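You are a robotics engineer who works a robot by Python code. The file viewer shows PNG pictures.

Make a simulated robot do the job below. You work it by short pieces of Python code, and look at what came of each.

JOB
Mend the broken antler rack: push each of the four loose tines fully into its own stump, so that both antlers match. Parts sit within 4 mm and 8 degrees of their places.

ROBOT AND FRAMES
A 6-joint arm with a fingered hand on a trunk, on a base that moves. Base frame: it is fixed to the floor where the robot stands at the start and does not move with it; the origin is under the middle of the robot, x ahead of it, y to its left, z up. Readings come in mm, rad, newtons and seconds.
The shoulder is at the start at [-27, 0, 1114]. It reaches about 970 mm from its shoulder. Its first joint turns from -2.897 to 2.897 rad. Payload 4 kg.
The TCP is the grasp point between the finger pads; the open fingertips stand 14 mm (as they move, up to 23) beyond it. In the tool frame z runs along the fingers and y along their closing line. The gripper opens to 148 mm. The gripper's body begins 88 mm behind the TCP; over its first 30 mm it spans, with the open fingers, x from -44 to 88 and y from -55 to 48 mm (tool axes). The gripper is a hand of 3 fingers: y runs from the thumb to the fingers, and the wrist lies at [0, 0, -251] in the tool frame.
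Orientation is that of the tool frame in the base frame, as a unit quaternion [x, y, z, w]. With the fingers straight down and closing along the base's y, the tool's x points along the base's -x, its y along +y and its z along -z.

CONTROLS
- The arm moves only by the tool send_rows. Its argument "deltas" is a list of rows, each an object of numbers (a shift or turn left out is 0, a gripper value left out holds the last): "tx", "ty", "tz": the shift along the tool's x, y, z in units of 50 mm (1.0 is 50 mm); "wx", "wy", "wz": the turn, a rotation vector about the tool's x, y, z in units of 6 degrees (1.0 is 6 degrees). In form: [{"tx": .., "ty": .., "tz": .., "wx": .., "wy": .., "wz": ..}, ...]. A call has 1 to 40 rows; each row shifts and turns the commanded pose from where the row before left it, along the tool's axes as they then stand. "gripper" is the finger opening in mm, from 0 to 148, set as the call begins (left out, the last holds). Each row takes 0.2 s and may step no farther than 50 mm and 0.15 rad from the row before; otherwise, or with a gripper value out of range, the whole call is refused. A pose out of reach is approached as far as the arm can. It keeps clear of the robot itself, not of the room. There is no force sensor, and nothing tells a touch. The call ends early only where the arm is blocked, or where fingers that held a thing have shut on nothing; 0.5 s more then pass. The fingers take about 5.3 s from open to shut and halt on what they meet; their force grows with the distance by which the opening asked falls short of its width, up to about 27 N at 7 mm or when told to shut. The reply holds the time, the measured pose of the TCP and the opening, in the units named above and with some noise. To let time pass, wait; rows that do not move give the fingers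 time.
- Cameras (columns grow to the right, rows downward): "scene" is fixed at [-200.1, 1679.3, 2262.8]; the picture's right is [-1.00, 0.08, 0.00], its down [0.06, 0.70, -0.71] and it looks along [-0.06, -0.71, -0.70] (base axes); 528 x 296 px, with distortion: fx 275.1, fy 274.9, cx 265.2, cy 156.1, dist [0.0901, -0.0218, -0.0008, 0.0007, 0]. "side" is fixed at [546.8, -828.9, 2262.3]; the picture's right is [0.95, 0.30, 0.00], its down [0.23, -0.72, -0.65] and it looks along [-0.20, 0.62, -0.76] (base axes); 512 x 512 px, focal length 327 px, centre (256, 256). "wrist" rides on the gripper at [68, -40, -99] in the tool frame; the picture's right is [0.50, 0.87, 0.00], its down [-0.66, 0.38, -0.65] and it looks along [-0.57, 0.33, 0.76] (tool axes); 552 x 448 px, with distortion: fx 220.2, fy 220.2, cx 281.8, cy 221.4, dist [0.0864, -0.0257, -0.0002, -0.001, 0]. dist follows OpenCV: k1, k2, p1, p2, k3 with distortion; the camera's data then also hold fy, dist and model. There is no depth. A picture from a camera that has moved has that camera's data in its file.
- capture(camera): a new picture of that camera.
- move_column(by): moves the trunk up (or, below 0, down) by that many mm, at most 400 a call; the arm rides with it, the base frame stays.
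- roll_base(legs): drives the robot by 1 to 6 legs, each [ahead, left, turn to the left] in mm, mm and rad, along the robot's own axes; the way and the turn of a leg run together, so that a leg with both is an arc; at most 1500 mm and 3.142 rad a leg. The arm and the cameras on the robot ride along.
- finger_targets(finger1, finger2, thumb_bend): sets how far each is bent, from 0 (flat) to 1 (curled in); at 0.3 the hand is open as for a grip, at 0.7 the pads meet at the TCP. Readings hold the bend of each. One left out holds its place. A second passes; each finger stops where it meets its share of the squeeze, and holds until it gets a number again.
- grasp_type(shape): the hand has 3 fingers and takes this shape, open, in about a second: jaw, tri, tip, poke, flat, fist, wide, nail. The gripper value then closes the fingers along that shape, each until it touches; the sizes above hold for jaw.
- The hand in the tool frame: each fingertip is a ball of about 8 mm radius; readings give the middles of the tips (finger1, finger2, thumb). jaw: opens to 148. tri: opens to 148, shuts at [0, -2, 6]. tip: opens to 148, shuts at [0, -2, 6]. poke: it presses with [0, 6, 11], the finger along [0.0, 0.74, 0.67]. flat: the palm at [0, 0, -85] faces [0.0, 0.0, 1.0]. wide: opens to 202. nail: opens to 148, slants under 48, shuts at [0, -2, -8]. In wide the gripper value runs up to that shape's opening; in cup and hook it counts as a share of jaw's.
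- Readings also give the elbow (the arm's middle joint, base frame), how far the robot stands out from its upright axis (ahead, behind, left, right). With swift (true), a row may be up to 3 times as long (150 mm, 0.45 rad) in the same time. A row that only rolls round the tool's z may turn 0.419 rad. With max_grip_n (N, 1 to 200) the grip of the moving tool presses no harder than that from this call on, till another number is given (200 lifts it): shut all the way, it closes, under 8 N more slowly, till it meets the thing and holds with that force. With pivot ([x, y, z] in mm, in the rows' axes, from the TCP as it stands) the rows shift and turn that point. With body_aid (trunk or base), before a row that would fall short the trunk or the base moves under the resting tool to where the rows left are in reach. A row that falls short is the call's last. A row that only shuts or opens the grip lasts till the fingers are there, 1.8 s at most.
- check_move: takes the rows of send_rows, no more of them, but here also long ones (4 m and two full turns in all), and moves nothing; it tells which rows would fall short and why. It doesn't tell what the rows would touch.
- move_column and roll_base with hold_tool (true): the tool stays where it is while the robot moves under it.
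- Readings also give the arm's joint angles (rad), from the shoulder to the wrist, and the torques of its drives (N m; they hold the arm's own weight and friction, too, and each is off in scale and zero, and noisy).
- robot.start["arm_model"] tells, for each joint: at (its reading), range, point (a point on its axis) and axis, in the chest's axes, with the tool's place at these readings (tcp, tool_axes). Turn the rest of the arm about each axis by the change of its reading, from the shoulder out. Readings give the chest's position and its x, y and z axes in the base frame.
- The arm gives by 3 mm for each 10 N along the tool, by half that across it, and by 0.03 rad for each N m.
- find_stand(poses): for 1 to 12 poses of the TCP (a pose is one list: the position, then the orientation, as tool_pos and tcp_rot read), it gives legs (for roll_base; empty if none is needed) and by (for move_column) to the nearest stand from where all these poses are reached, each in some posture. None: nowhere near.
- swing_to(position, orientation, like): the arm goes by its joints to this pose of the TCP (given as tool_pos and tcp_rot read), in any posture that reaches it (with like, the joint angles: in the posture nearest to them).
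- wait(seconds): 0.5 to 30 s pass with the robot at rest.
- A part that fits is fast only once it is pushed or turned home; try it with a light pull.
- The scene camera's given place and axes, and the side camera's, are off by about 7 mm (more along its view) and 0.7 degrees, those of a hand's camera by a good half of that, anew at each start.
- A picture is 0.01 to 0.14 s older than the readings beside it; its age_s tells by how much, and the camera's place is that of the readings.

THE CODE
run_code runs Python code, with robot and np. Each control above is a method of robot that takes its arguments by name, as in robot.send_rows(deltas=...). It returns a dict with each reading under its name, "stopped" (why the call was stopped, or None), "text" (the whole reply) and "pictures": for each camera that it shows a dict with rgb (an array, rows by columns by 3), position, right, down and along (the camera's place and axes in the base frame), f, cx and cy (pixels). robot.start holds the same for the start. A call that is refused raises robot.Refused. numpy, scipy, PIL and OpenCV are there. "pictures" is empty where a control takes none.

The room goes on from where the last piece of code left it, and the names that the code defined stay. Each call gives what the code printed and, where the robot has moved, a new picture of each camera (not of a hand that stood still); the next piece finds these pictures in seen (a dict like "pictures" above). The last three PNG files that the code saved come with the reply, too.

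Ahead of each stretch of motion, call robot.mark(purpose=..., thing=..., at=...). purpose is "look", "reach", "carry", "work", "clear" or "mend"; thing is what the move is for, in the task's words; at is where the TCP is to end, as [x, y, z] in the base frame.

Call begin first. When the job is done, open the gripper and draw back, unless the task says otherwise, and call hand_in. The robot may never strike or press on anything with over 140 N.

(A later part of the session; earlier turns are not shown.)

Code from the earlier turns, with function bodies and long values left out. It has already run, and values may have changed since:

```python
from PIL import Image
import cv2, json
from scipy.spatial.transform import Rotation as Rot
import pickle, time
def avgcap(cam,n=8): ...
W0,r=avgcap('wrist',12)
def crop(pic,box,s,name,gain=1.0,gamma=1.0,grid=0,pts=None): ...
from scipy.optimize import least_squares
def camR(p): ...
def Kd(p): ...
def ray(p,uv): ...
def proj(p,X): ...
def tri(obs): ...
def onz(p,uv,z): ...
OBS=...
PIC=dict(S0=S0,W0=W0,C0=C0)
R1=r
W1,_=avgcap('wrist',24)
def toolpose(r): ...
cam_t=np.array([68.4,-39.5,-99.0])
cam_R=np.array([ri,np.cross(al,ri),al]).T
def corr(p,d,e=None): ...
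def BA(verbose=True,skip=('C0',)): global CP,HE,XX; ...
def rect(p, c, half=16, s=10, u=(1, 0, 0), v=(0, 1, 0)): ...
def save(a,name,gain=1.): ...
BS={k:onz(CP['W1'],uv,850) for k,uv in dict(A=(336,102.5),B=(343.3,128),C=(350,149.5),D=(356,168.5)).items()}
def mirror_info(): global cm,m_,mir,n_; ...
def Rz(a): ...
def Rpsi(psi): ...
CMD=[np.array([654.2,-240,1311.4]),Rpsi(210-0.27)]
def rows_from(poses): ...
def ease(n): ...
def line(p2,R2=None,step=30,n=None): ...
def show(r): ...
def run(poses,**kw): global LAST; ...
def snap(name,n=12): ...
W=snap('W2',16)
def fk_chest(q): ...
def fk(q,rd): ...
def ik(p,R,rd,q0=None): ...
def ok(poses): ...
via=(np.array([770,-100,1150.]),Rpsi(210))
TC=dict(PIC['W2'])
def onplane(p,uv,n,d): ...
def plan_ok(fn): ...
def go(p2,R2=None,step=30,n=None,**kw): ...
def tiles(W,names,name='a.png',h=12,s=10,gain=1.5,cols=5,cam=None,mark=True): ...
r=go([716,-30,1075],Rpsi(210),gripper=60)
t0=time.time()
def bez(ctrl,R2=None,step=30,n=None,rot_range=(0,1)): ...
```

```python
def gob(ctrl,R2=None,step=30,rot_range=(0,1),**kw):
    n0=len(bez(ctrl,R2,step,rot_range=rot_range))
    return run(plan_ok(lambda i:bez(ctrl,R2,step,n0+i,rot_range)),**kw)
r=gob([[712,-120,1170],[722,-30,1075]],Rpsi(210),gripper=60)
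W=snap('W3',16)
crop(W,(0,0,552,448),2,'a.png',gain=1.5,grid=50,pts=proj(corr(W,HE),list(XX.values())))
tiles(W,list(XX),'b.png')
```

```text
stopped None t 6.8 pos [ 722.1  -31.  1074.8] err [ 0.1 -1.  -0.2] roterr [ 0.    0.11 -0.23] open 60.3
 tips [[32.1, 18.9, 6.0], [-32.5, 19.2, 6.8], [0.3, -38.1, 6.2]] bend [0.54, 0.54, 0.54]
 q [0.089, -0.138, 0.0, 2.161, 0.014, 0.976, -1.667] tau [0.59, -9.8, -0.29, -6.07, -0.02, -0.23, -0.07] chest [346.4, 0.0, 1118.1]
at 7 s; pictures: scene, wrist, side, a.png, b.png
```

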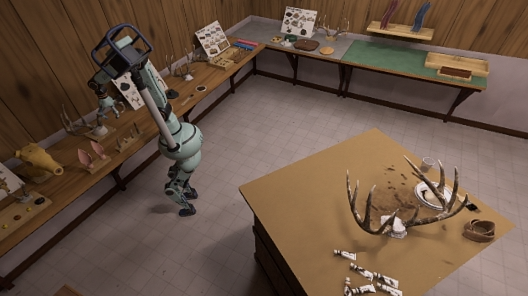

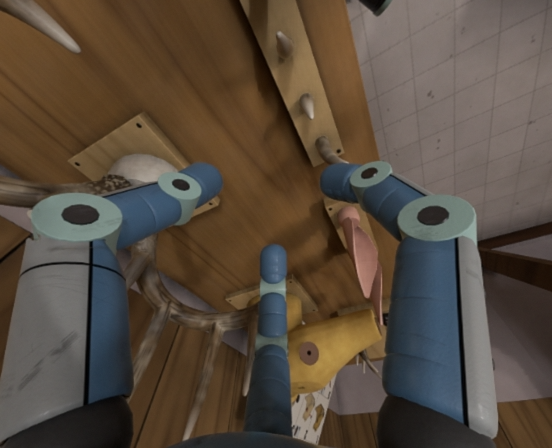

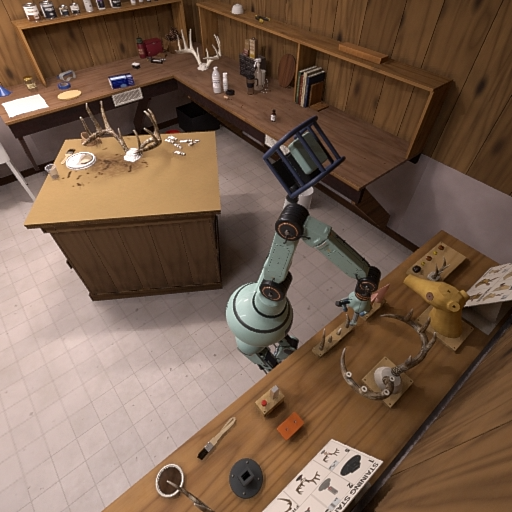

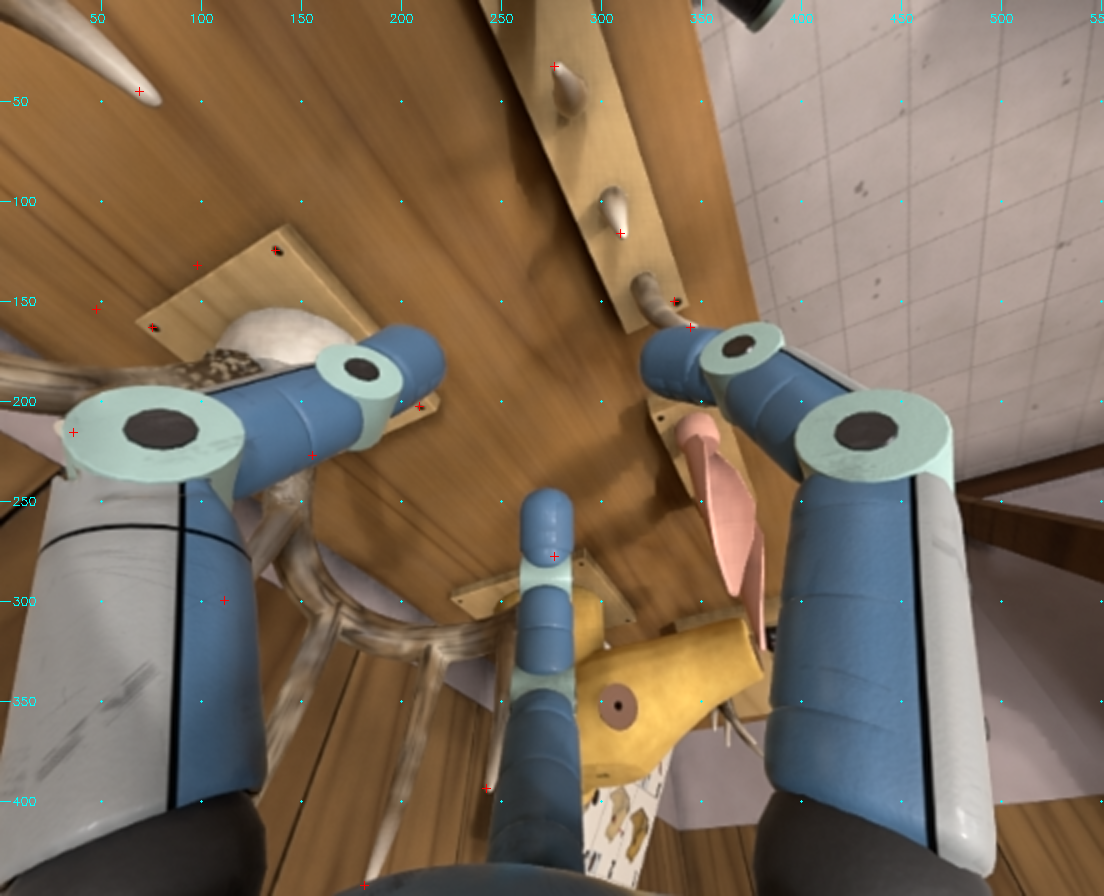

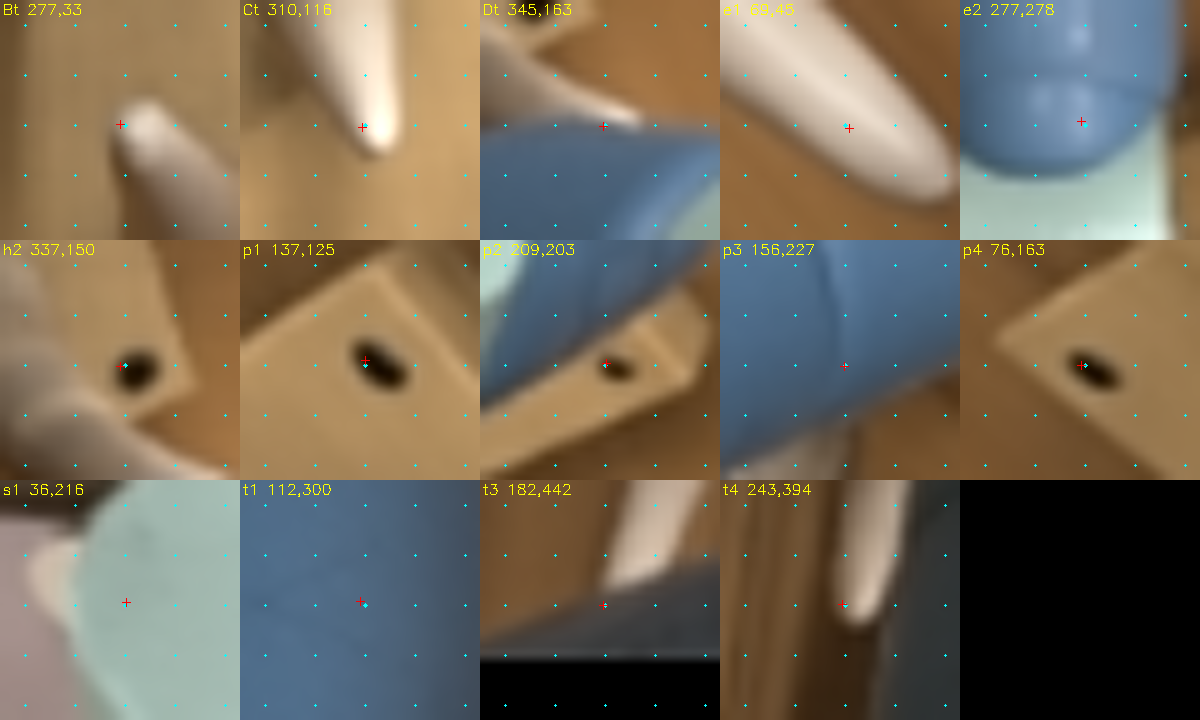

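```python
from scipy import ndimage as ndi
def blob(p,uv,h=5):
    g=np.asarray(p['rgb']).mean(2)
    x,y=np.round(uv).astype(int)
    s=ndi.gaussian_filter(g,0.8)[y-3:y+4,x-3:x+4];j,i=np.unravel_index(s.argmin(),s.shape);x+=i-3;y+=j-3
    a=g[y-h:y+h+1,x-h:x+h+1].astype(np.float32);bg=np.median(a)
    A=cv2.resize(a,None,fx=8,fy=8,interpolation=cv2.INTER_CUBIC);c=8*h+4
    th=bg-0.4*(bg-A[c,c]);lab,_=ndi.label(A<th);w=(th-A)*(lab==lab[c,c]);w=np.minimum(w,0.5*w.max())
    cy,cx=ndi.center_of_mass(w);return (x-h+(cx+.5)/8-.5,y-h+(cy+.5)/8-.5)
def stumpfit(cam,k,sector=None,r0=7.5,r1=14):
    c=XX[k].copy()
    g=np.asarray(cam['rgb']).astype(np.float32);g=g[...,2]*.6+g[...,1]*.4
    for it in range(3):
        an=np.radians(np.arange(0,360,5.) if sector is None else np.arange(sector[0],sector[1],4.));rs=np.arange(r0,r1,.05)
        pts=[]
        for a in an:
            d=np.array([np.cos(a),np.sin(a),0]);uv=proj(cam,c+rs[:,None]*d)
            v=ndi.map_coordinates(g,[uv[:,1],uv[:,0]],order=1);dv=ndi.gaussian_filter1d(v,8,order=1)
            pts.append((c+rs[dv.argmin()]*d)[:2])
        pts=np.array(pts)
        s=least_squares(lambda x:np.linalg.norm(pts-x[:2],axis=1)-x[2],np.r_[c[:2],11],loss='cauchy',f_scale=.2)
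        c[:2]=s.x[:2]
    return tuple(proj(cam,c)[0]),s.x[2],np.median(abs(s.fun))
def addblobs(c,names):
    cam=corr(PIC[c],HE) if c not in CP else CP[c]
    OBS.setdefault(c,{})
    for k in names:
        u=proj(cam,XX[k])[0]
        if k[0]=='s':
            uv,rad,e=stumpfit(cam,k);print(c,k,'rad %.2f e %.2f'%(rad,e),np.array(uv)-u)
        else: uv=blob(PIC[c],u)
        OBS[c][k]=uv
addblobs('W0',['p1','p2','h1','h2','s1','s2','s3','s4'])
addblobs('W1',['p1','p2','p3','p4','h1','h2','s1','s2','s3','s4'])
addblobs('W2',['p1','p2','p4','h1','s1','s4'])
addblobs('W3',['p1','p2','p4','h2'])
addblobs('S0',['p1','p2','p3','p4','s1','s2','s3','s4'])
OBS['W2'].update(At=(355.0,109.7),Bt=(339.1,122.4),Ct=(348.2,154),t1=(240.3,253),t2=(245.2,327.8),t4=(312.4,301.7),e2=(329.8,241.3),e1=(280.5,147.5))
OBS['W3'].update(Bt=(278.7,32.6),Ct=(311.6,117),t4=(244.3,394.3),e1=(76.5,49.5))
OBS['W0']['e1']=(221.8,269.5)
for k,uv,z in (('p5',(330,208.5),850),('p6',(229,299.5),843),('p8',(312,308),843)):
    OBS['W3'][k]=blob(PIC['W3'],uv,3)
OBS['W3']['p9']=blob(PIC['W3'],(308.5,352));OBS['W1']['p9']=blob(W1,(341.4,291.5),3);OBS['W2']['p9']=blob(PIC['W2'],(335,301),3)
OBS['W2']['p5']=blob(PIC['W2'],(352,204.5),2);OBS['W0']['p5']=(287.3,271.8);OBS['S0']['p6']=(417.9,319.5);OBS['W0']['p6']=(241,309.3)
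# fingertip silhouettes
def tipedges(W,tips):
    a=np.asarray(W['rgb']).astype(np.float32);bl=(a[...,2]-a[...,0])/(a.sum(2)+10)
    T=dict(TC);T=corr(T,np.array([5,0,0,0,0,0]))
    out=[]
    for t in tips:
        t=np.array(t);c=proj(T,t)[0];rad=220*8.8/((t-T['position'])@T['along'])
        d=proj(T,t*np.array([.9,.9,1])+[0,0,3])[0]-c;a0=np.arctan2(d[1],d[0])
        for an in a0+np.radians(np.arange(-80,81,10)):
            rs=np.arange(.6*rad,1.6*rad,.05);uv=c+rs[:,None]*[np.cos(an),np.sin(an)]
            v=ndi.map_coordinates(bl,[uv[:,1],uv[:,0]],order=1);dv=ndi.gaussian_filter1d(v,10,order=1)
            out.append((t,uv[dv.argmin()]))
    return out
ED=tipedges(PIC['W3'],PIC['W3']['read']['fingertips'])+tipedges(W1,R1['fingertips'])
EDv=np.array([cam_R.T@ray(TC,uv)[1] for t,uv in ED]);EDt=np.array([t for t,uv in ED])
def tipres(he,rho):
    T=corr(TC,he);v=EDv@camR(T).T
    return np.linalg.norm(np.cross(EDt-T['position'],v),axis=1)-rho
s=least_squares(lambda x:np.r_[tipres(x[:6],x[6])/.5,(x[3:6]-HE[3:])/.003],np.r_[5,0,0,0,0,0,8.5],loss='soft_l1')
print(s.x[:3],np.degrees(s.x[3:6]),s.x[6],tipres(s.x[:6],s.x[6]).reshape(6,-1))
crop(PIC['W3'],(170,140,380,300),5,'a.png',gain=1.5,pts=[uv for t,uv in ED[:51]])
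BA()
```

```text
W0 s1 rad 10.05 e 0.78 [0.24 0.31]
W0 s2 rad 11.27 e 0.81 [-0.04  0.37]
W0 s3 rad 10.92 e 0.46 [0.26 0.28]
W0 s4 rad 10.78 e 0.60 [0.05 0.13]
W1 s1 rad 9.93 e 0.28 [0.09 0.17]
W1 s2 rad 11.09 e 0.23 [0.05 0.13]
W1 s3 rad 10.56 e 0.21 [0.23 0.15]
W1 s4 rad 10.20 e 0.15 [0.09 0.08]
W2 s1 rad 10.07 e 0.28 [0.67 0.31]
W2 s4 rad 10.19 e 0.16 [0.61 0.38]
S0 s1 rad 9.80 e 0.53 [0.17 0.08]
S0 s2 rad 10.86 e 0.42 [ 0.09 -0.01]
S0 s3 rad 10.59 e 0.46 [-0.03  0.04]
S0 s4 rad 9.89 e 0.41 [-0.1   0.09]
[ 4.89 -2.41  4.02] [-0.18  0.15  0.18] 7.854975362532957 [[ 0.08 -0.26 -0.23 -0.23 -0.35 -0.41  0.11 -0.74 -0.72 -0.48 -0.19  0.05  0.25  0.4   0.59  0.78  1.09]
 [ 0.08 -0.77 -0.79 -0.63 -0.44 -0.23 -0.14  3.01  1.8   3.79  3.79  4.8  -0.16 -0.31 -0.5  -0.7  -0.88]
 [-0.27 -0.34 -0.27 -0.27 -0.34 -0.44 -0.55 -0.64 -0.78 -0.76 -0.52 -0.23 -0.03  0.21  0.36  0.64  1.07]
 [ 2.62  2.17  1.31  0.19 -2.45  0.    0.13 -0.02 -0.12 -0.08 -0.08 -0.21 -0.09  0.11  0.24  0.21  0.28]
 [ 0.06 -0.38 -0.3  -0.27 -0.03  0.17  0.39  0.41  0.42  0.47  0.42  0.18  0.16  0.02 -0.18 -0.38 -0.45]
 [ 0.4   0.3   0.24  0.27  0.31  0.6   1.11  1.85 -0.5  -0.53 -0.57 -0.35 -0.14  0.97  1.6   3.32 -1.58]]
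cost 790.1520096502504 HE [0.14 1.31 1.4 ] [0.17 0.22 0.14] sd [2.91 3.01 3.87] [0.17 0.16 0.22]
S0 [-9.61  2.73 -0.87] [0.22 0.91 0.23] {'Bt': [-1.0, 0.7], 'p1': [1.4, 3.4], 'p2': [7.5, -0.5], 'p3': [0.5, -7.3], 'p4': [-1.7, 0.1], 'h1': [-0.5, -0.8], 't4': [-0.7, 0.4], 'p6': [-0.1, 14.6]}
W0 [-0.21 -0.85 -0.12] [-0.29 -0.12  0.29] {'Ct': [0.6, 0.4], 'p1': [-3.4, 5.1], 'p2': [-1.5, -0.5], 'h1': [-0.5, -0.7], 'h2': [-5.7, -1.9], 'p5': [1.1, 0.2], 'p6': [0.7, 5.0]}
W1 [0.05 0.3  0.16] [ 0.13  0.14 -0.02] {'p2': [0.0, -1.0], 'p3': [-0.2, -0.7], 'p4': [-0.6, -0.6], 'h2': [0.4, 0.8], 'e1': [-0.2, 0.9]}
W2 [ 0.04 -0.13 -0.06] [0.06 0.1  0.02] {'p2': [0.4, -1.3], 'Bt': [-0.3, 0.9], 'Ct': [-0.5, 0.7], 'e1': [-0.5, 0.6]}
W3 [-0.06 -0.08 -0.05] [-0.05 -0.15 -0.05] {'p1': [0.1, -1.2], 'p2': [-0.1, 5.3], 'p4': [-0.0, 8.2]}
At [625.94 -84.12 991.65]
Bt [661.87 -67.26 921.78]
Ct [706.71   2.1  892.44]
Dt [714.93  45.51 953.9 ]
e1 [ 721.4  -158.7  1016.93]
e2 [ 850.98   40.74 1014.8 ]
h1 [ 637.03 -139.99  876.27]
h2 [729.87  67.06 867.21]
p1 [ 844.07 -188.01  847.04]
p2 [929.22 -59.88 858.81]
p3 [1052.67 -115.06  821.04]
p4 [ 969.5  -258.55  848.09]
p5 [830.98 135.05 845.27]
p6 [1026.88   29.02  966.24]
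p9 [1057.64  222.28 1003.53]
s1 [ 917.44 -213.39  983.32]
s2 [ 887.24 -289.97 1022.73]
s3 [ 804.75 -308.19 1036.14]
s4 [ 744.95 -269.97 1034.67]
t1 [ 972.08 -119.24 1025.14]
t2 [1013.72  -70.17 1159.56]
t3 [1007.78   11.03 1136.07]
t4 [ 950.96   51.   1105.78]
at 7 s; pictures: a.png
```

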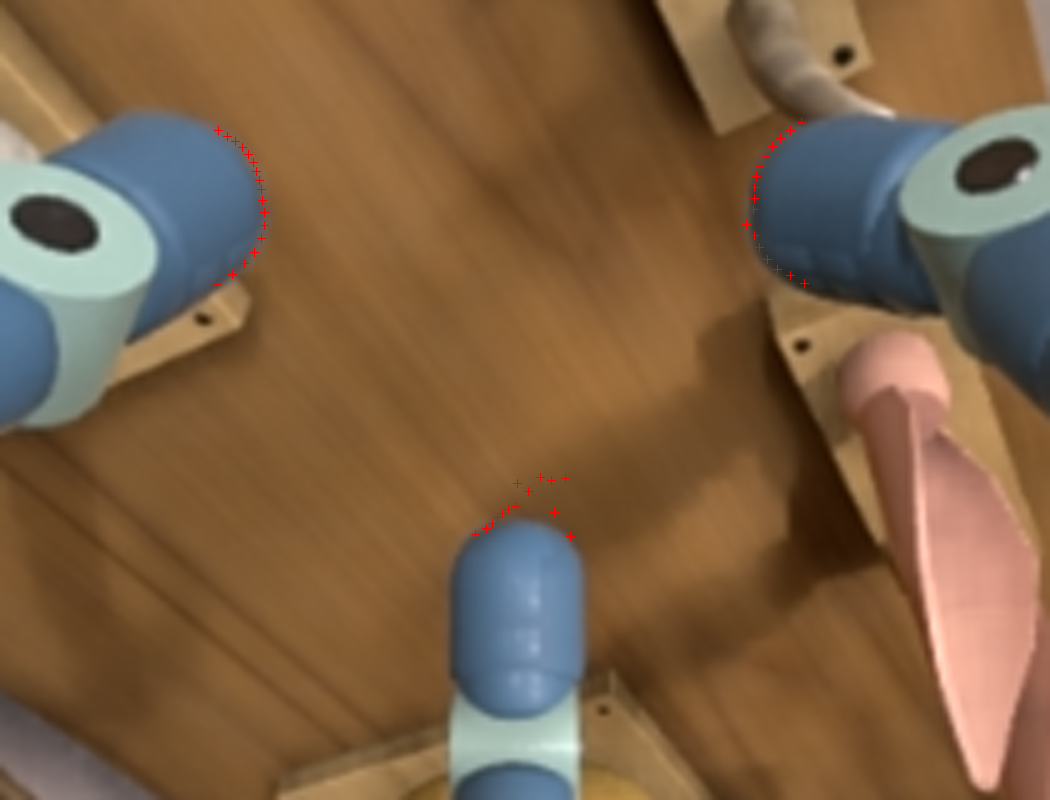

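```python
def blob(p,uv,h=3.5):
    g=np.asarray(p['rgb']).mean(2)
    x,y=np.round(uv).astype(int);H=int(h)+1
    Y,X=np.mgrid[y-H:y+H+1,x-H:x+H+1];m=(np.hypot(X-uv[0],Y-uv[1])<=h)&(X>=0)&(Y>=0)&(X<g.shape[1])&(Y<g.shape[0]);X=X[m];Y=Y[m];v=g[Y,X]
    def f(q):
        dx=X-q[0];dy=Y-q[1];return q[2]-q[3]*np.exp(-((q[4]*dx+q[5]*dy)**2+(q[6]*dy)**2)**1.4)-v
    s=least_squares(f,[uv[0],uv[1],np.percentile(v,75),np.percentile(v,75)-v.min(),2/h,0,2/h],loss='soft_l1',f_scale=3)
    if np.linalg.norm(s.x[:2]-uv)>1.2: print('blob moved',uv,s.x[:2])
    return tuple(s.x[:2])
man={'S0':dict(p1=(364.6,379.2),p2=(385.4,358.3),p3=(410.4,380.7),p4=(389.6,403.6),h1=(320,353.8),p6=(417.9,319.5)),
'W0':dict(p1=(211.8,247.0),p2=(235.0,269.0),h1=(248.2,217.0),h2=(287.5,254),p5=(287.3,271.8)),
'W1':dict(p1=(261.7,160.8),p2=(286.2,200.8),p3=(251.1,215.6),p4=(222.9,179.8),h1=(324.1,96.3),h2=(364.1,171.7),p9=(341.4,291.5)),
'W2':dict(h1=(311.9,81.1),p1=(244.1,156.7),p2=(273.8,201.7),p4=(201.6,178.3),p5=OBS['W2']['p5'],p9=OBS['W2']['p9']),
'W3':dict(h2=(338.2,150.6),p1=(138.5,125),p2=(210.2,203.2),p4=(76.9,163.4),p5=(330,208.5),p6=(229,299.5),p9=(308.5,352))}
OBS['W0'].pop('p6');OBS['W3'].pop('p8')
for c in man:
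    for k,uv in man[c].items(): OBS[c][k]=blob(PIC[c],uv,dict(S0=1.9,W0=2,W1=2.5,W2=2.6,W3=3.8)[c]) if c not in('S0','W0') else uv
def tipedges(W,tips,he):
    a=np.asarray(W['rgb']).astype(np.float32);bl=(a[...,2]-a[...,0])
    T=corr(TC,he);out=[]
    for t in tips:
        t=np.array(t);c=proj(T,t)[0];rad=220*8.2/((t-T['position'])@T['along'])
        d=proj(T,t*np.array([.9,.9,1])+[0,0,3])[0]-c;a0=np.arctan2(d[1],d[0])
        for an in a0+np.radians(np.arange(-80,81,10)):
            rs=np.arange(.6*rad,1.5*rad,.05);uv=c+rs[:,None]*[np.cos(an),np.sin(an)]
            v=ndi.map_coordinates(bl,[uv[:,1],uv[:,0]],order=1);dv=ndi.gaussian_filter1d(v,20,order=1)
            out.append((t,uv[dv.argmin()]))
    return out
he0=s.x[:6]
sym=lambda r,z=6:[[r*.866,r*.5,z],[-r*.866,r*.5,z],[0,-r,z]]
ED=tipedges(PIC['W3'],sym(37.8),he0)+tipedges(W1,sym(82),he0)
EDv=np.array([cam_R.T@ray(TC,uv)[1] for t,uv in ED]);EDt=np.array([t for t,uv in ED])
s=least_squares(lambda x:np.r_[tipres(x[:6],x[6])/.5,(x[3:6]-np.radians([.04,.19,.12]))/.003],np.r_[5,0,0,0,0,0,8.5],loss='soft_l1')
print(s.x[:3],np.degrees(s.x[3:6]),s.x[6],tipres(s.x[:6],s.x[6]).reshape(6,-1))
def fuse(W):
    rd=W['read'];W.setdefault('raw',(W['position'].copy(),camR(W)))
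    a=[W['raw']]+[(p+R@cam_t,R@cam_R) for p,R in (toolpose(rd),fk(rd['joint angles'],rd))]
    W['position']=np.mean([x[0] for x in a],0);W['right'],W['down'],W['along']=Rot.from_matrix([x[1] for x in a]).mean().as_matrix().T
W0['read']=robot.start;W1['read']=R1
for c in PIC:
    if c[0]=='W': fuse(PIC[c])
def BA(verbose=True,skip=('C0',),shown=None):
    global HE,CP,XX
    from scipy.sparse import lil_matrix
    cams=[c for c in OBS if c not in skip]
    names=sorted({k for c in cams for k in OBS[c] if sum(k in OBS[d] for d in cams)>1})
    X=np.array([tri([(PIC[c] if c[0]!='W' else corr(PIC[c],HE),OBS[c][k]) for c in cams if k in OBS[c]])[0] for k in names])
    info={}
    for c in cams:
        ks=[k for k in OBS[c] if k in names];idx=[names.index(k) for k in ks]
        d=np.linalg.norm(X[idx]-PIC[c]['position'],axis=1) if ks else np.zeros(0)
        info[c]=(idx,np.array([OBS[c][k] for k in ks]),np.array([np.hypot(0.17,220*.08/dd) if k[0] in 'sph' else np.hypot(0.4,220*.5/dd) for k,dd in zip(ks,d)]))
    def unpack(x):
        he=x[:6];e=x[6:6+6*len(cams)].reshape(-1,6);X=x[6+6*len(cams):].reshape(-1,3)
        cp={c:(corr(PIC[c],he,e[i]) if c[0]=='W' else corr(PIC[c],e[i])) for i,c in enumerate(cams)}
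        return he,e,X,cp
    def res(x):
        he,e,X,cp=unpack(x)
        out=[he/np.array([4,4,5,.007,.007,.007]),tipres(he,8.0)/1.2]
        for i,c in enumerate(cams):
            s=np.array([7,7,12,.01,.01,.01]) if c[0]!='W' else (np.array([.8,.8,.5,.0015,.0015,.002]) if c=='W0' else np.array([.4,.4,.4,.0013,.0013,.0013]))
            out.append(e[i]/s)
            idx,uv,sg=info[c]
            if len(idx): out.append(((proj(cp[c],X[idx])-uv)/sg[:,None]).ravel())
        P=[X[names.index('p%d'%i)][2] for i in (1,2,3,4)];out.append((np.array(P)-np.mean(P))/.2)
        return np.concatenate(out)
    s=least_squares(res,np.r_[HE,np.zeros(6*len(cams)),X.ravel()],x_scale='jac',loss='soft_l1',f_scale=1.5,max_nfev=25,ftol=1e-4)
    he,e,X,cp=unpack(s.x);HE=he;CP=cp;XX.update(dict(zip(names,X)))
    if verbose:
        cov=np.sqrt(np.diag(np.linalg.inv(s.jac.T@s.jac)))
        print('cost',s.cost,'HE',he[:3],np.degrees(he[3:]),'sd',cov[:3],np.degrees(cov[3:6]))
        for i,c in enumerate(cams):
            rs={k:proj(cp[c],XX[k])[0]-OBS[c][k] for k in OBS[c] if k in names}
            print(c,e[i,:3],np.degrees(e[i,3:]),{k:np.round(v,1).tolist() for k,v in rs.items() if np.linalg.norm(v)>(0.4 if k[0] in 'sph' else 1.)})
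        print('; '.join(f'{k} {XX[k]}' for k in names if shown is None or k in shown))
BA()
mirror_info()
```

```text
blob moved (np.float64(350.42551318740175), np.float64(206.6588763629032)) [321.93 207.93]
blob moved (229, 299.5) [ 320.94 -228.44]
[ 5.23 -2.77  5.98] [ 0.16  0.19 -0.12] 8.39487530819466 [[-0.01 -0.32 -0.49 -0.5  -0.41 -0.46 -0.43 -0.48 -0.55 -0.46 -0.28 -0.    0.13  0.2   0.4   0.48  0.56]
 [ 0.37  0.24  0.12 -0.25 -0.52 -0.71 -0.71 -0.68 -0.64 -0.64 -0.58 -0.48 -0.36 -0.24 -0.09 -0.01  0.13]
 [ 0.34  0.16  0.08  0.02 -0.31 -0.38 -0.4  -0.55 -0.56 -0.46 -0.44 -0.46 -0.5  -0.5  -0.31  0.05  0.42]
 [ 1.47  1.44  1.15  0.58 -0.7  -3.41  0.36  0.36  0.17  0.25  0.2   0.02  0.1   0.08 -0.01  0.05  0.11]
 [ 0.7   0.31  0.09 -0.1  -0.08  0.02  0.09  0.12  0.13  0.14  0.07  0.01 -0.01  0.12  0.25  0.33  0.39]
 [ 0.4   0.62  0.68  0.68  0.81 -0.03 -0.02  0.04  0.01  0.08  0.22  0.59  1.12  1.52 -3.27 -0.17  0.87]]
cost 1574.1481966696224 HE [ 2.4  -1.2   0.53] [0.17 0.29 0.17] sd [0.5  0.42 0.95] [0.14 0.14 0.14]
S0 [ 2.33 -0.43  0.39] [-0.08  0.14 -0.16] {'e2': [-1.4, 0.1], 'p6': [-39.7, -47.5]}
W0 [0.52 0.24 0.36] [ 0.02 -0.09  0.08] {'p1': [0.1, 0.4], 'p5': [0.1, -8.6]}
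W1 [ 0.25  0.09 -0.1 ] [ 0.04 -0.04 -0.03] {}
W2 [ 0.58 -0.4   0.45] [ 0.   -0.07 -0.05] {'p5': [15.7, -0.2]}
W3 [ 0.52 -1.04  0.72] [-0.07 -0.09 -0.16] {'p5': [-12.4, 2.6], 'p6': [0.1, 40.2]}
At [623.44 -83.83 991.96]; Bt [658.5  -67.39 923.61]; Ct [702.76   1.15 895.12]; Dt [709.85  42.76 958.05]; e1 [ 717.76 -158.29 1016.83]; e2 [ 831.58   21.91 1038.79]; h1 [ 636.73 -134.24  851.67]; h2 [729.67  73.31 852.31]; p1 [ 841.45 -187.57  846.92]; p2 [922.23 -63.11 847.03]; p3 [1030.02 -133.48  847.01]; p4 [ 949.02 -257.99  846.93]; p5 [911.06 185.78 726.68]; p6 [ 739.28  -43.31 1382.27]; p9 [1059.88  226.89  999.73]; s1 [ 913.01 -212.58  984.82]; s2 [ 884.51 -288.65 1022.27]; s3 [ 802.79 -307.08 1034.73]; s4 [ 742.72 -269.09 1033.42]; t1 [ 964.73 -119.84 1028.84]; t2 [1005.07  -71.98 1162.27]; t3 [ 997.42    7.74 1140.26]; t4 [ 946.2    50.25 1105.39]
[ 935.68 -160.54  846.97] [0.55 0.84 0.  ] 56.91073494075154 [ 8.97 19.3  21.95]
1 [-2.83  9.03 44.03] 9.463652232055772 107.38643955094007
2 [ -1.82  28.87 140.  ] 28.92614721867424 93.60266786144211
3 [  3.88  22.1  105.53] 22.435087461318844 80.04042040341933
4 [ 4.38 13.8  71.97] 14.47483393159665 72.39405287297737
at 7 s; pictures: none, as the robot has not moved
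```

```python
OBS['W2'].pop('p5');OBS['W3']['p6']=(229,299.5)
for c in OBS: OBS[c].pop('e2',None)
BA();mirror_info()
XX['e2']=mir(XX['e1'])
BS={k:onz(CP['W1'],uv,XX['h2'][2]-.5) for k,uv in dict(A=(336,102.5),B=(343.3,128),C=(350,149.5),D=(356,168.5)).items()}
for k in BS:
    d=XX[k+'t']-BS[k];print(k,BS[k],d,np.hypot(*d[:2]),np.degrees(np.arctan2(d[1],d[0])))
print('ear tips',tri([(CP['W3'],(366,297)),(CP['W0'],(295,313))]),tri([(CP['W3'],(381,324)),(CP['W0'],(304.7,323))]))
```

```text
cost 158.81512218430743 HE [ 4.92 -2.73  4.68] [0.09 0.3  0.04] sd [0.34 0.32 0.5 ] [0.11 0.12 0.13]
S0 [ 5.69 -3.58  2.45] [-0.15  0.1   0.03] {'p6': [-0.1, 14.5]}
W0 [-0.1  -0.01 -0.09] [0.08 0.02 0.04] {}
W1 [-0.03  0.27 -0.09] [0.04 0.02 0.01] {}
W2 [ 0.15 -0.02  0.13] [ 0.   -0.02 -0.02] {}
W3 [-0.18 -0.37  0.1 ] [-0.07 -0.02 -0.02] {}
At [623.32 -80.18 986.6 ]; Bt [658.14 -63.89 918.73]; Ct [702.29   4.85 890.15]; Dt [710.25  47.48 951.93]; e1 [ 717.79 -154.62 1011.87]; h1 [ 636.86 -130.73  846.03]; h2 [728.62  76.83 848.06]; p1 [ 842.67 -183.87  840.39]; p2 [923.66 -58.5  840.42]; p3 [1032.16 -129.26  840.4 ]; p4 [ 951.11 -254.33  840.39]; p5 [817.9  130.48 853.95]; p6 [1022.6    37.74  953.6 ]; p9 [1059.08  232.15  994.96]; s1 [ 915.31 -208.52  978.12]; s2 [ 886.38 -284.99 1016.21]; s3 [ 804.09 -303.63 1028.97]; s4 [ 743.4  -265.66 1028.04]; t1 [ 967.74 -114.92 1021.93]; t2 [1008.24  -66.76 1156.43]; t3 [1000.29   13.51 1134.22]; t4 [ 947.75   55.94 1100.01]
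[ 937.4  -156.49  840.4 ] [0.54 0.84 0.  ] 57.021662874357105 [13.58 22.09 26.92]
1 [-3.51  7.39 43.81] 8.177782771738228 115.42321259411833
2 [ -2.07  27.24 140.21] 27.320638603332707 94.33513110652153
3 [  3.69  20.45 105.24] 20.77466110176346 79.78117206471956
4 [ 4.22 13.17 71.97] 13.830096383470746 72.25202087984857
A [ 633.09 -100.95  847.56] [ -9.77  20.78 139.04] 22.959427910027575 115.18865279807356
B [666.85 -50.45 847.56] [ -8.7  -13.44  71.17] 16.010277135143912 -122.93291628503542
C [699.22  -0.2  847.56] [ 3.07  5.05 42.59] 5.903766790277184 58.72077501275173
D [731.89  50.41 847.56] [-21.64  -2.93 104.37] 21.836546374417765 -172.30103163301607
ear tips (array([ 827.78,  163.08, 1011.77]), array([[ 0.03,  0.12],
       [-0.08, -0.34]])) (array([ 874.46,  237.13, 1010.25]), array([[-0.01,  0.24],
       [ 0.  , -0.59]]))
at 7 s; pictures: none, as the robot has not moved
```

```python
OBS['S0'].pop('p6');XX.pop('p6');XX['p6']=onz(CP['W3'],OBS['W3']['p6'],841)
r=gob([[728,35,1030],[729,50,975]],Rpsi(210),gripper=52)
W=snap('W4',16)
crop(W,(0,0,552,448),2,'a.png',gain=1.5,grid=50,pts=proj(corr(W,HE),list(XX.values())))
tiles(W,list(XX),'b.png')
crop(W,(200,20,340,200),6,'c.png',gain=1.6,grid=10)
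```

```text
stopped None t 8.7 pos [729.4  49.6 975.9] err [ 0.4 -0.4  0.9] roterr [ 0.11  0.11 -0.23] open 50.8
 tips [[29.1, 16.0, 6.1], [-29.0, 15.9, 5.9], [0.0, -34.2, 5.8]] bend [0.57, 0.57, 0.56]
 q [-0.154, 0.061, 0.0, 2.272, -0.037, 0.668, -1.391] tau [0.07, -11.76, -0.02, -4.75, 0.03, -0.18, -0.1] chest [346.4, 0.1, 1118.1]
at 9 s; pictures: scene, wrist, side, a.png, b.png, c.png
```

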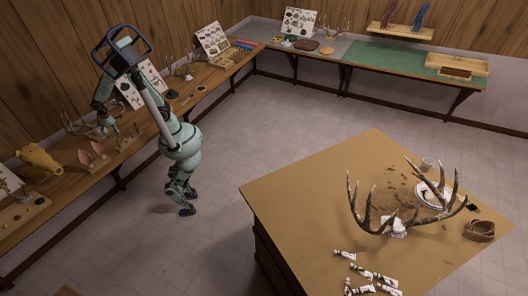

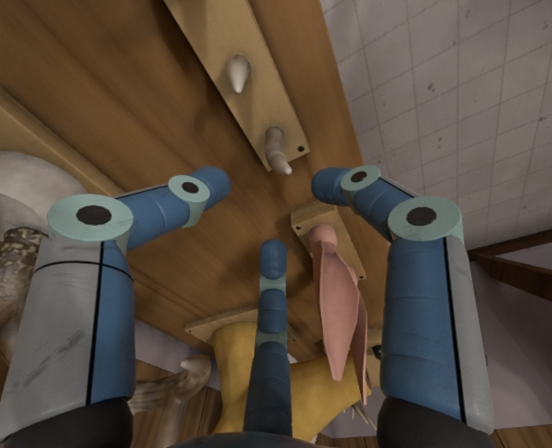

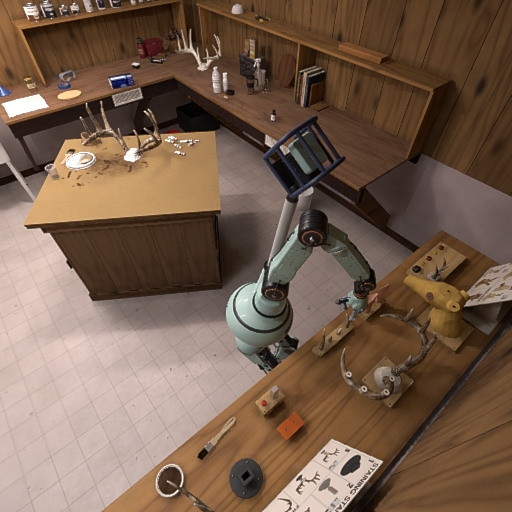

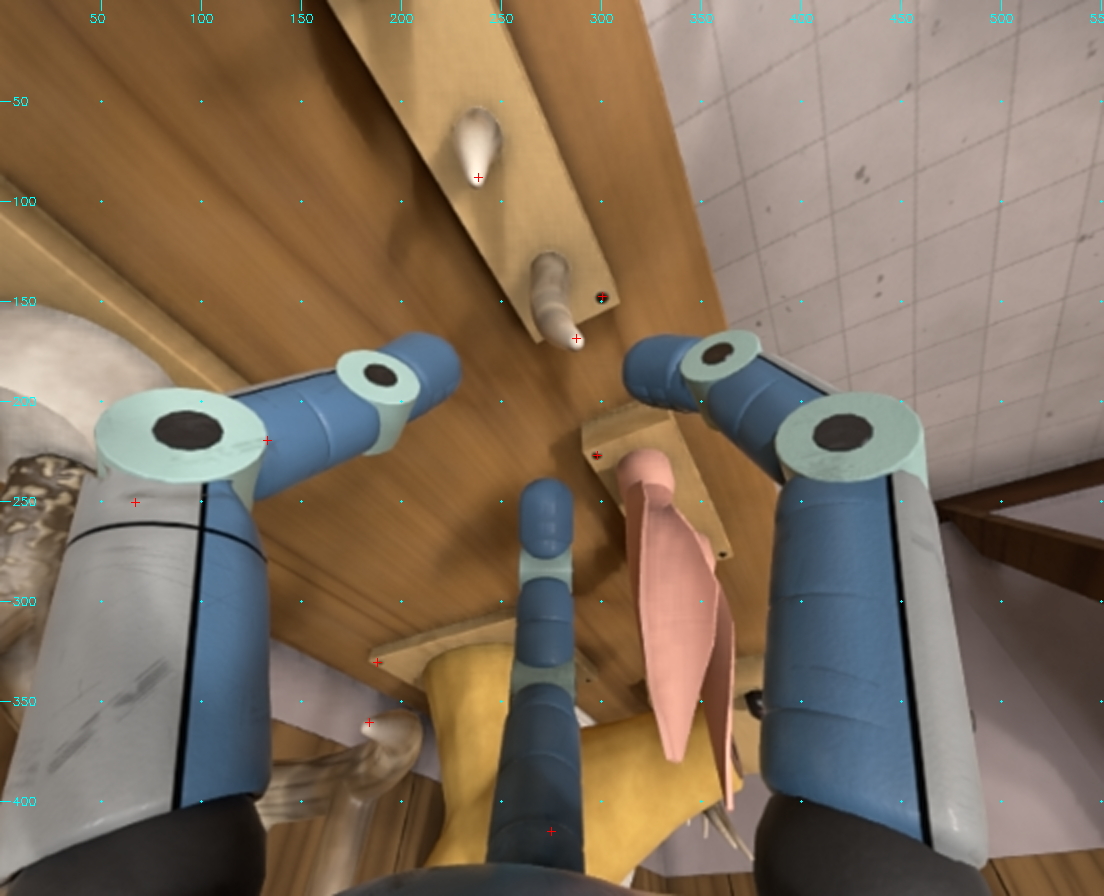

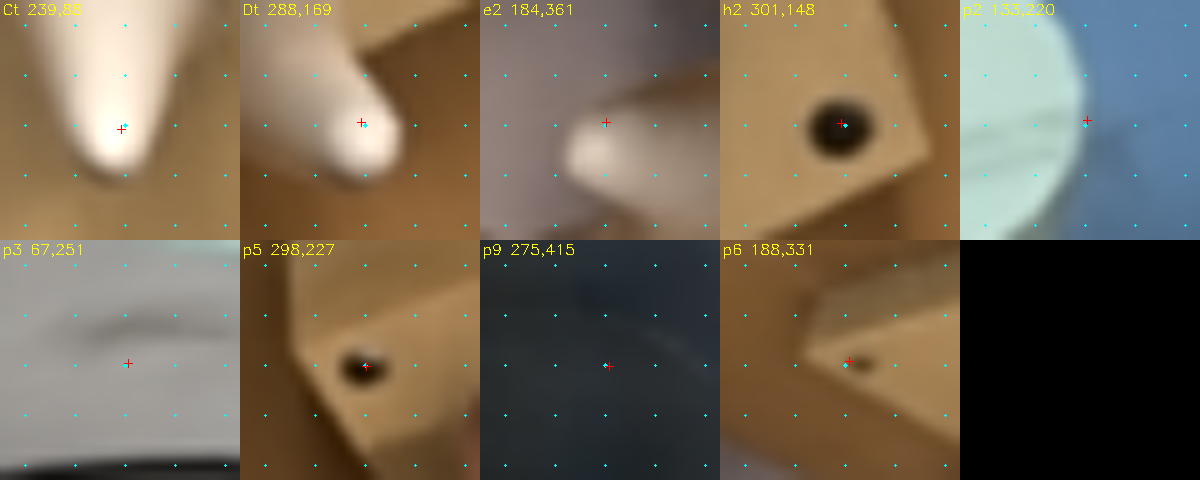

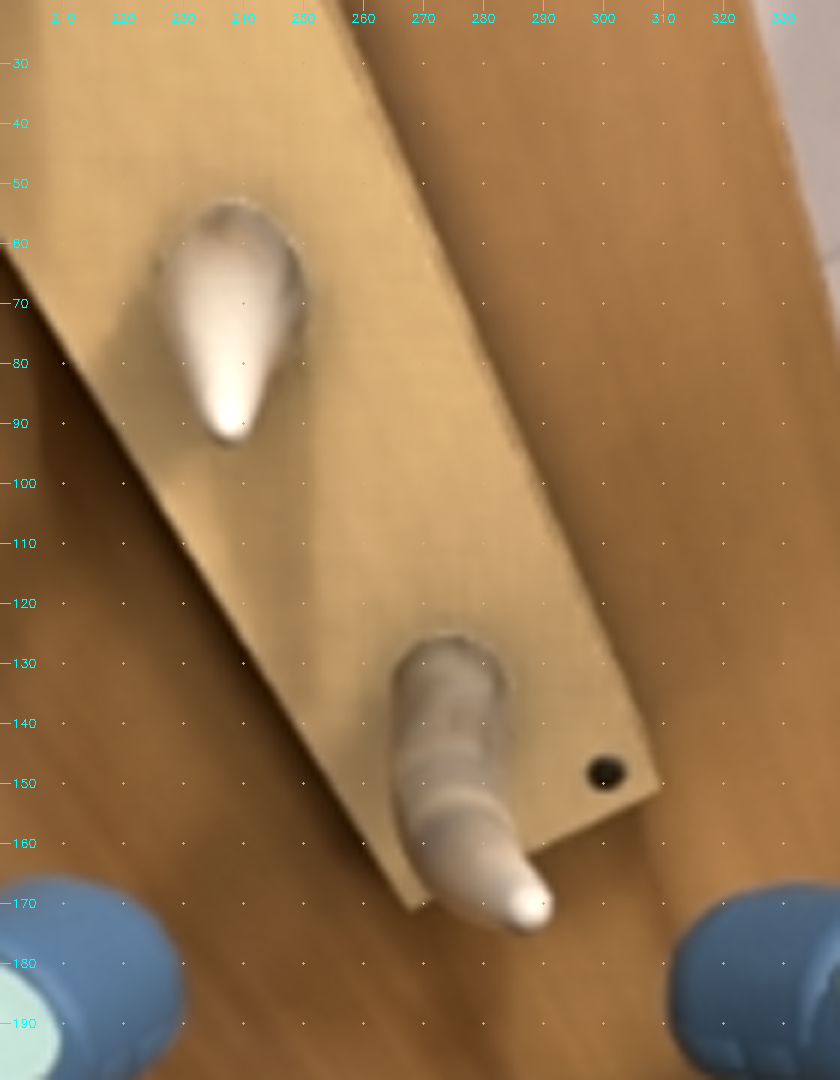

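```python
fuse(PIC['W4'])
OBS['W4']=dict(h2=blob(PIC['W4'],(300.4,148.4),5),p5=blob(PIC['W4'],(297.8,227.3),3.8),p6=(189.5,330.8),Ct=(238,89.7),Dt=(287.6,170.3))
BA(shown=['h1','h2','Dt','Ct','p5','p6'])
ZH=847.
for k,pts in dict(D=[(274.5,125.3),(264.8,134.5),(284.3,135),(267.5,128.3),(281.5,128)],C=[(238.7,52.8),(225.6,66),(251,69),(230,57),(247.5,58)]).items():
    P=np.array([onz(CP['W4'],u,ZH)[:2] for u in pts]);s=least_squares(lambda x:np.linalg.norm(P-x[:2],axis=1)-x[2],np.r_[BS[k][:2],9]);print(k,s.x,s.fun);BS[k]=np.r_[s.x[:2],ZH]
def sideview(cam,b,H=150,s=5,half=35,z0=-10):
    d=b-cam['position'];d[2]=0;d/=np.linalg.norm(d);u=np.array([d[1],-d[0],0])
    U,V=np.meshgrid((np.arange(2*half*s)+.5)/s-half,H-(np.arange((H-z0)*s)+.5)/s)
    X=b+U[...,None]*u+V[...,None]*np.array([0,0,1.])
    uv=proj(cam,X.reshape(-1,3)).reshape(U.shape+(2,)).astype(np.float32)
    return cv2.remap(np.asarray(cam['rgb']).astype(np.float32),uv[...,0],uv[...,1],cv2.INTER_CUBIC),u
def overlay(cams,curves,name,size=380,gain=1.6,pad=8,cols=3):
    out=[]
    for cam in cams:
        uv=np.vstack([proj(cam,c) for c in curves]);c=(uv.min(0)+uv.max(0))/2;h=(uv.max(0)-uv.min(0)).max()/2+pad;s=size/2/h
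        M=np.array([[s,0,size/2-s*c[0]],[0,s,size/2-s*c[1]]])
        a=np.clip(cv2.warpAffine(np.asarray(cam['rgb']).astype(np.float32),M,(size,size),flags=cv2.INTER_CUBIC)*gain,0,255).astype(np.uint8).copy()
        for cu in curves:
            for p in (proj(cam,cu)-c)*s+size/2: cv2.circle(a,(int(round(p[0])),int(round(p[1]))),1,(0,255,255),-1)
        out.append(a)
    cols=min(cols,len(out))
    while len(out)%cols: out.append(out[0]*0)
    Image.fromarray(np.vstack([np.hstack(out[i:i+cols]) for i in range(0,len(out),cols)])).save(name)
def cl(k,t,pw=2):
    d=XX[k+'t']-BS[k];t=np.atleast_1d(t)[:,None];return BS[k]+np.c_[t**pw*d[:2],t*d[2]]
def circ(c,r,n=16): a=np.arange(n)*2*np.pi/n;return np.array(c)+r*np.c_[np.cos(a),np.sin(a),0*a]
overlay([CP[c] for c in ('W0','W1','W3','W4','S0')],[cl('D',np.linspace(0,1,11)),circ(BS['D'],9)],'a.png')
overlay([CP[c] for c in ('W0','W1','W2','S0')],[cl('A',np.linspace(0,1,11)),circ(BS['A'],9)],'b.png',cols=2,size=500)
```

```text
cost 33.032961873370525 HE [ 4.65 -2.93  4.9 ] [0.   0.41 0.05] sd [0.3 0.3 0.5] [0.1  0.1  0.13]
S0 [ 3.04 -3.53 -2.11] [-0.1   0.15 -0.1 ] {}
W0 [-0.25 -0.25 -0.1 ] [0.06 0.04 0.03] {}
W1 [-0.04  0.21 -0.03] [0.02 0.   0.01] {}
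W2 [0.18 0.   0.16] [-0.   -0.04 -0.02] {}
W3 [-0.09 -0.09 -0.02] [-0.03 -0.04  0.03] {}
W4 [ 0.01 -0.06 -0.05] [-0.01  0.04 -0.07] {}
Ct [702.67   5.85 890.09]; Dt [710.56  48.65 951.82]; h1 [ 637.36 -129.71  845.24]; h2 [728.91  78.19 847.68]; p5 [818.02 131.72 854.07]; p6 [1228.04   97.04  834.72]
D [730.95  49.18   9.63] [-0.09  0.07 -0.1  -0.06  0.18]
C [699.76  -0.86  10.18] [ 0.12  0.36 -0.32 -0.57  0.41]
at 9 s; pictures: a.png, b.png
```

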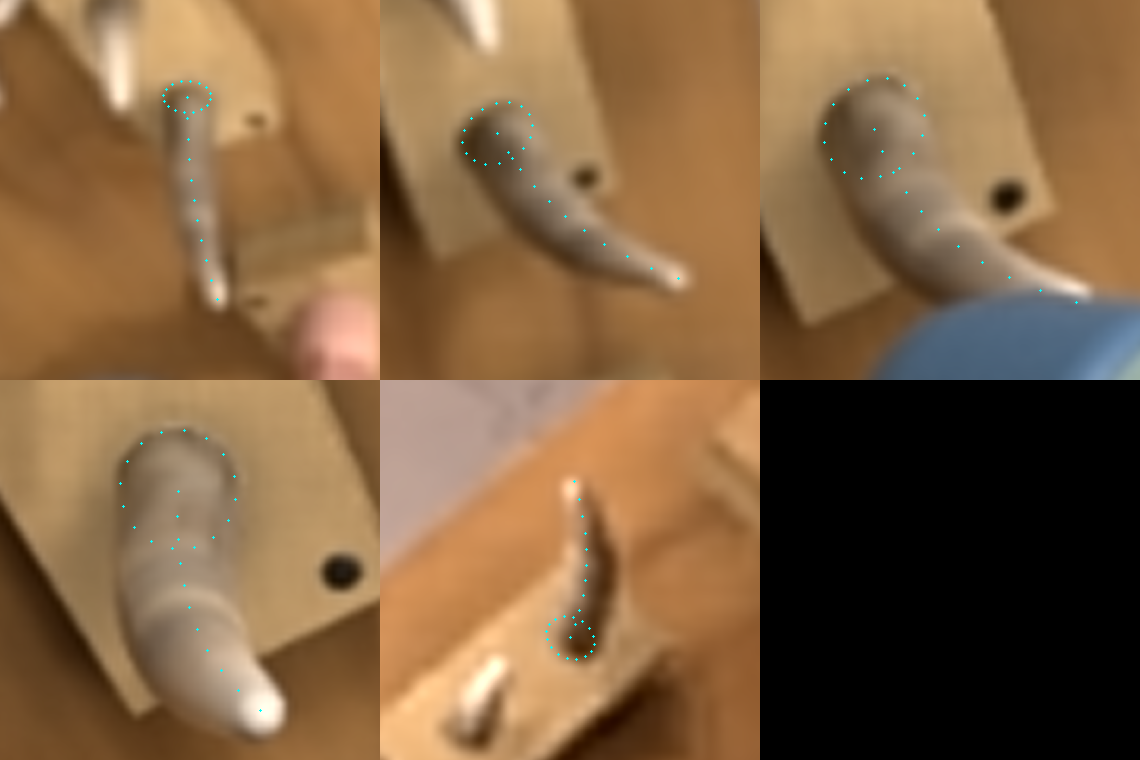

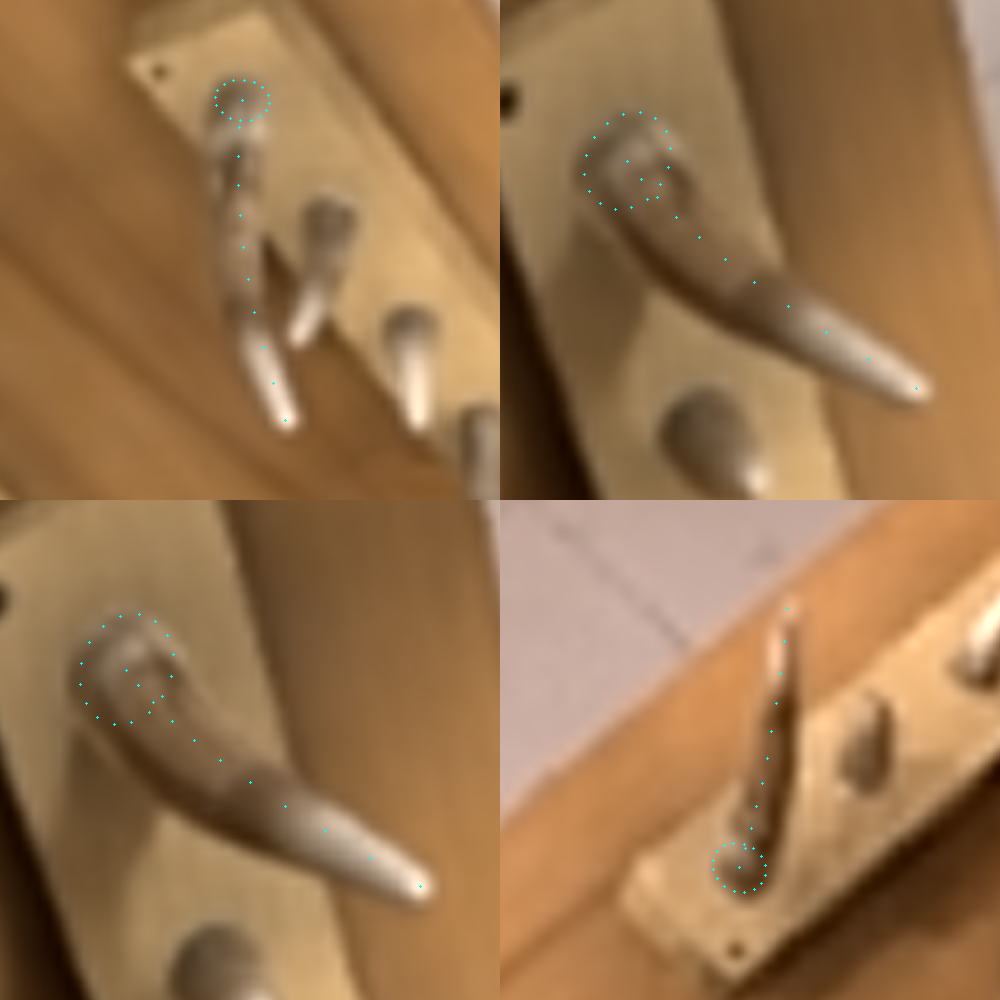

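```python
r=go([730.9,50.1,879],Rpsi(210),step=25)
W=snap('W5',16);fuse(W)
crop(W,(0,0,552,448),2,'a.png',gain=1.5,grid=50,pts=proj(corr(W,HE),list(XX.values())))
tiles(W,list(XX),'b.png')
overlay([corr(W,HE)],[cl('D',np.linspace(0,1,11),3),circ(BS['D'],9.5,32),circ([730.9,50.1,873],7.5,32)],'c.png',size=900,pad=30)
```

```text
stopped None t 10.2 pos [731.6  48.  878.5] err [ 0.7 -2.1 -0.5] roterr [ 0.11  0.11 -0.23] open 50.8
 tips [[29.1, 16.0, 6.1], [-29.0, 15.9, 5.9], [0.0, -34.2, 5.8]] bend [0.57, 0.57, 0.56]
 q [-0.147, 0.302, 0.0, 2.32, -0.056, 0.379, -1.374] tau [-0.32, -14.71, -0.08, -3.07, -0.14, -0.28, 0.03] chest [346.6, 0.0, 1118.1]
Traceback (most recent call last):
  File "code21", line 4, in <module>
    crop(W,(0,0,552,448),2,'a.png',gain=1.5,grid=50,pts=proj(corr(W,HE),list(XX.values())))
    ~~~~^^^^^^^^^^^^^^^^^^^^^^^^^^^^^^^^^^^^^^^^^^^^^^^^^^^^^^^^^^^^^^^^^^^^^^^^^^^^^^^^^^^
  File "code2", line 32, in crop
    cv2.drawMarker(a,(int((p[0]-box[0]+.5)*s),int((p[1]-box[1]+.5)*s)),(255,0,0),cv2.MARKER_CROSS,8,1)
    ~~~~~~~~~~~~~~^^^^^^^^^^^^^^^^^^^^^^^^^^^^^^^^^^^^^^^^^^^^^^^^^^^^^^^^^^^^^^^^^^^^^^^^^^^^^^^^^^^^
cv2.error: OpenCV(4.12.0) :-1: error: (-5:Bad argument) in function 'drawMarker'
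> Overload resolution failed:
>  - Can't parse 'position'. Sequence item with index 0 has a wrong type
>  - Can't parse 'position'. Sequence item with index 0 has a wrong type
at 10 s; pictures: scene, wrist, side
```

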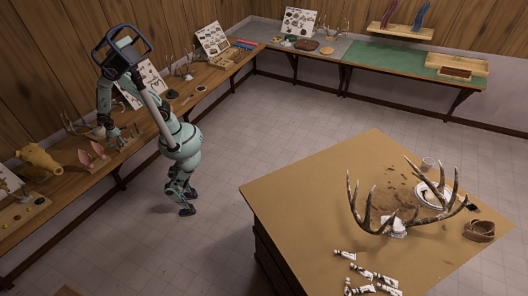

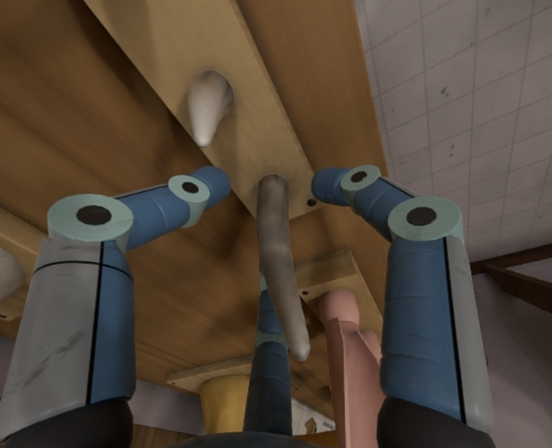

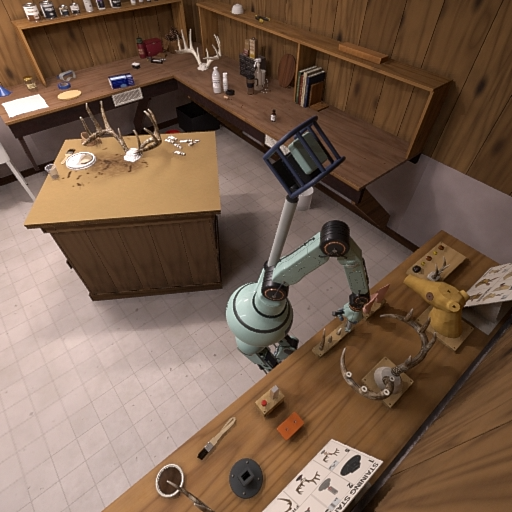

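```python
def visible(cam):
    return [k for k in XX if (XX[k]-cam['position'])@cam['along']>0.5*np.linalg.norm(XX[k]-cam['position'])]
def overview(W,name='a.png'):
    cam=corr(W,HE);crop(W,(0,0,552,448),2,name,gain=1.5,grid=50,pts=proj(cam,[XX[k] for k in visible(cam)]))
def tool_from(cam):
    T=corr(TC,HE);R=camR(cam)@camR(T).T;return cam['position']-R@T['position'],R
print(fk(r['joint angles'],r)[0],tool_from(corr(W,HE))[0])
tiles(W,list(XX),'b.png')
crop(W,(175,55,345,230),6,'a.png',gain=1.8,grid=10)
overlay([corr(W,HE)],[cl('D',np.linspace(0,1,11),3),circ(BS['D'],9.5,32)],'c.png',size=900,pad=30)
```

```text
[730.58  49.6  877.87] [730.82  49.09 878.47]
at 10 s; pictures: b.png, a.png, c.png
```

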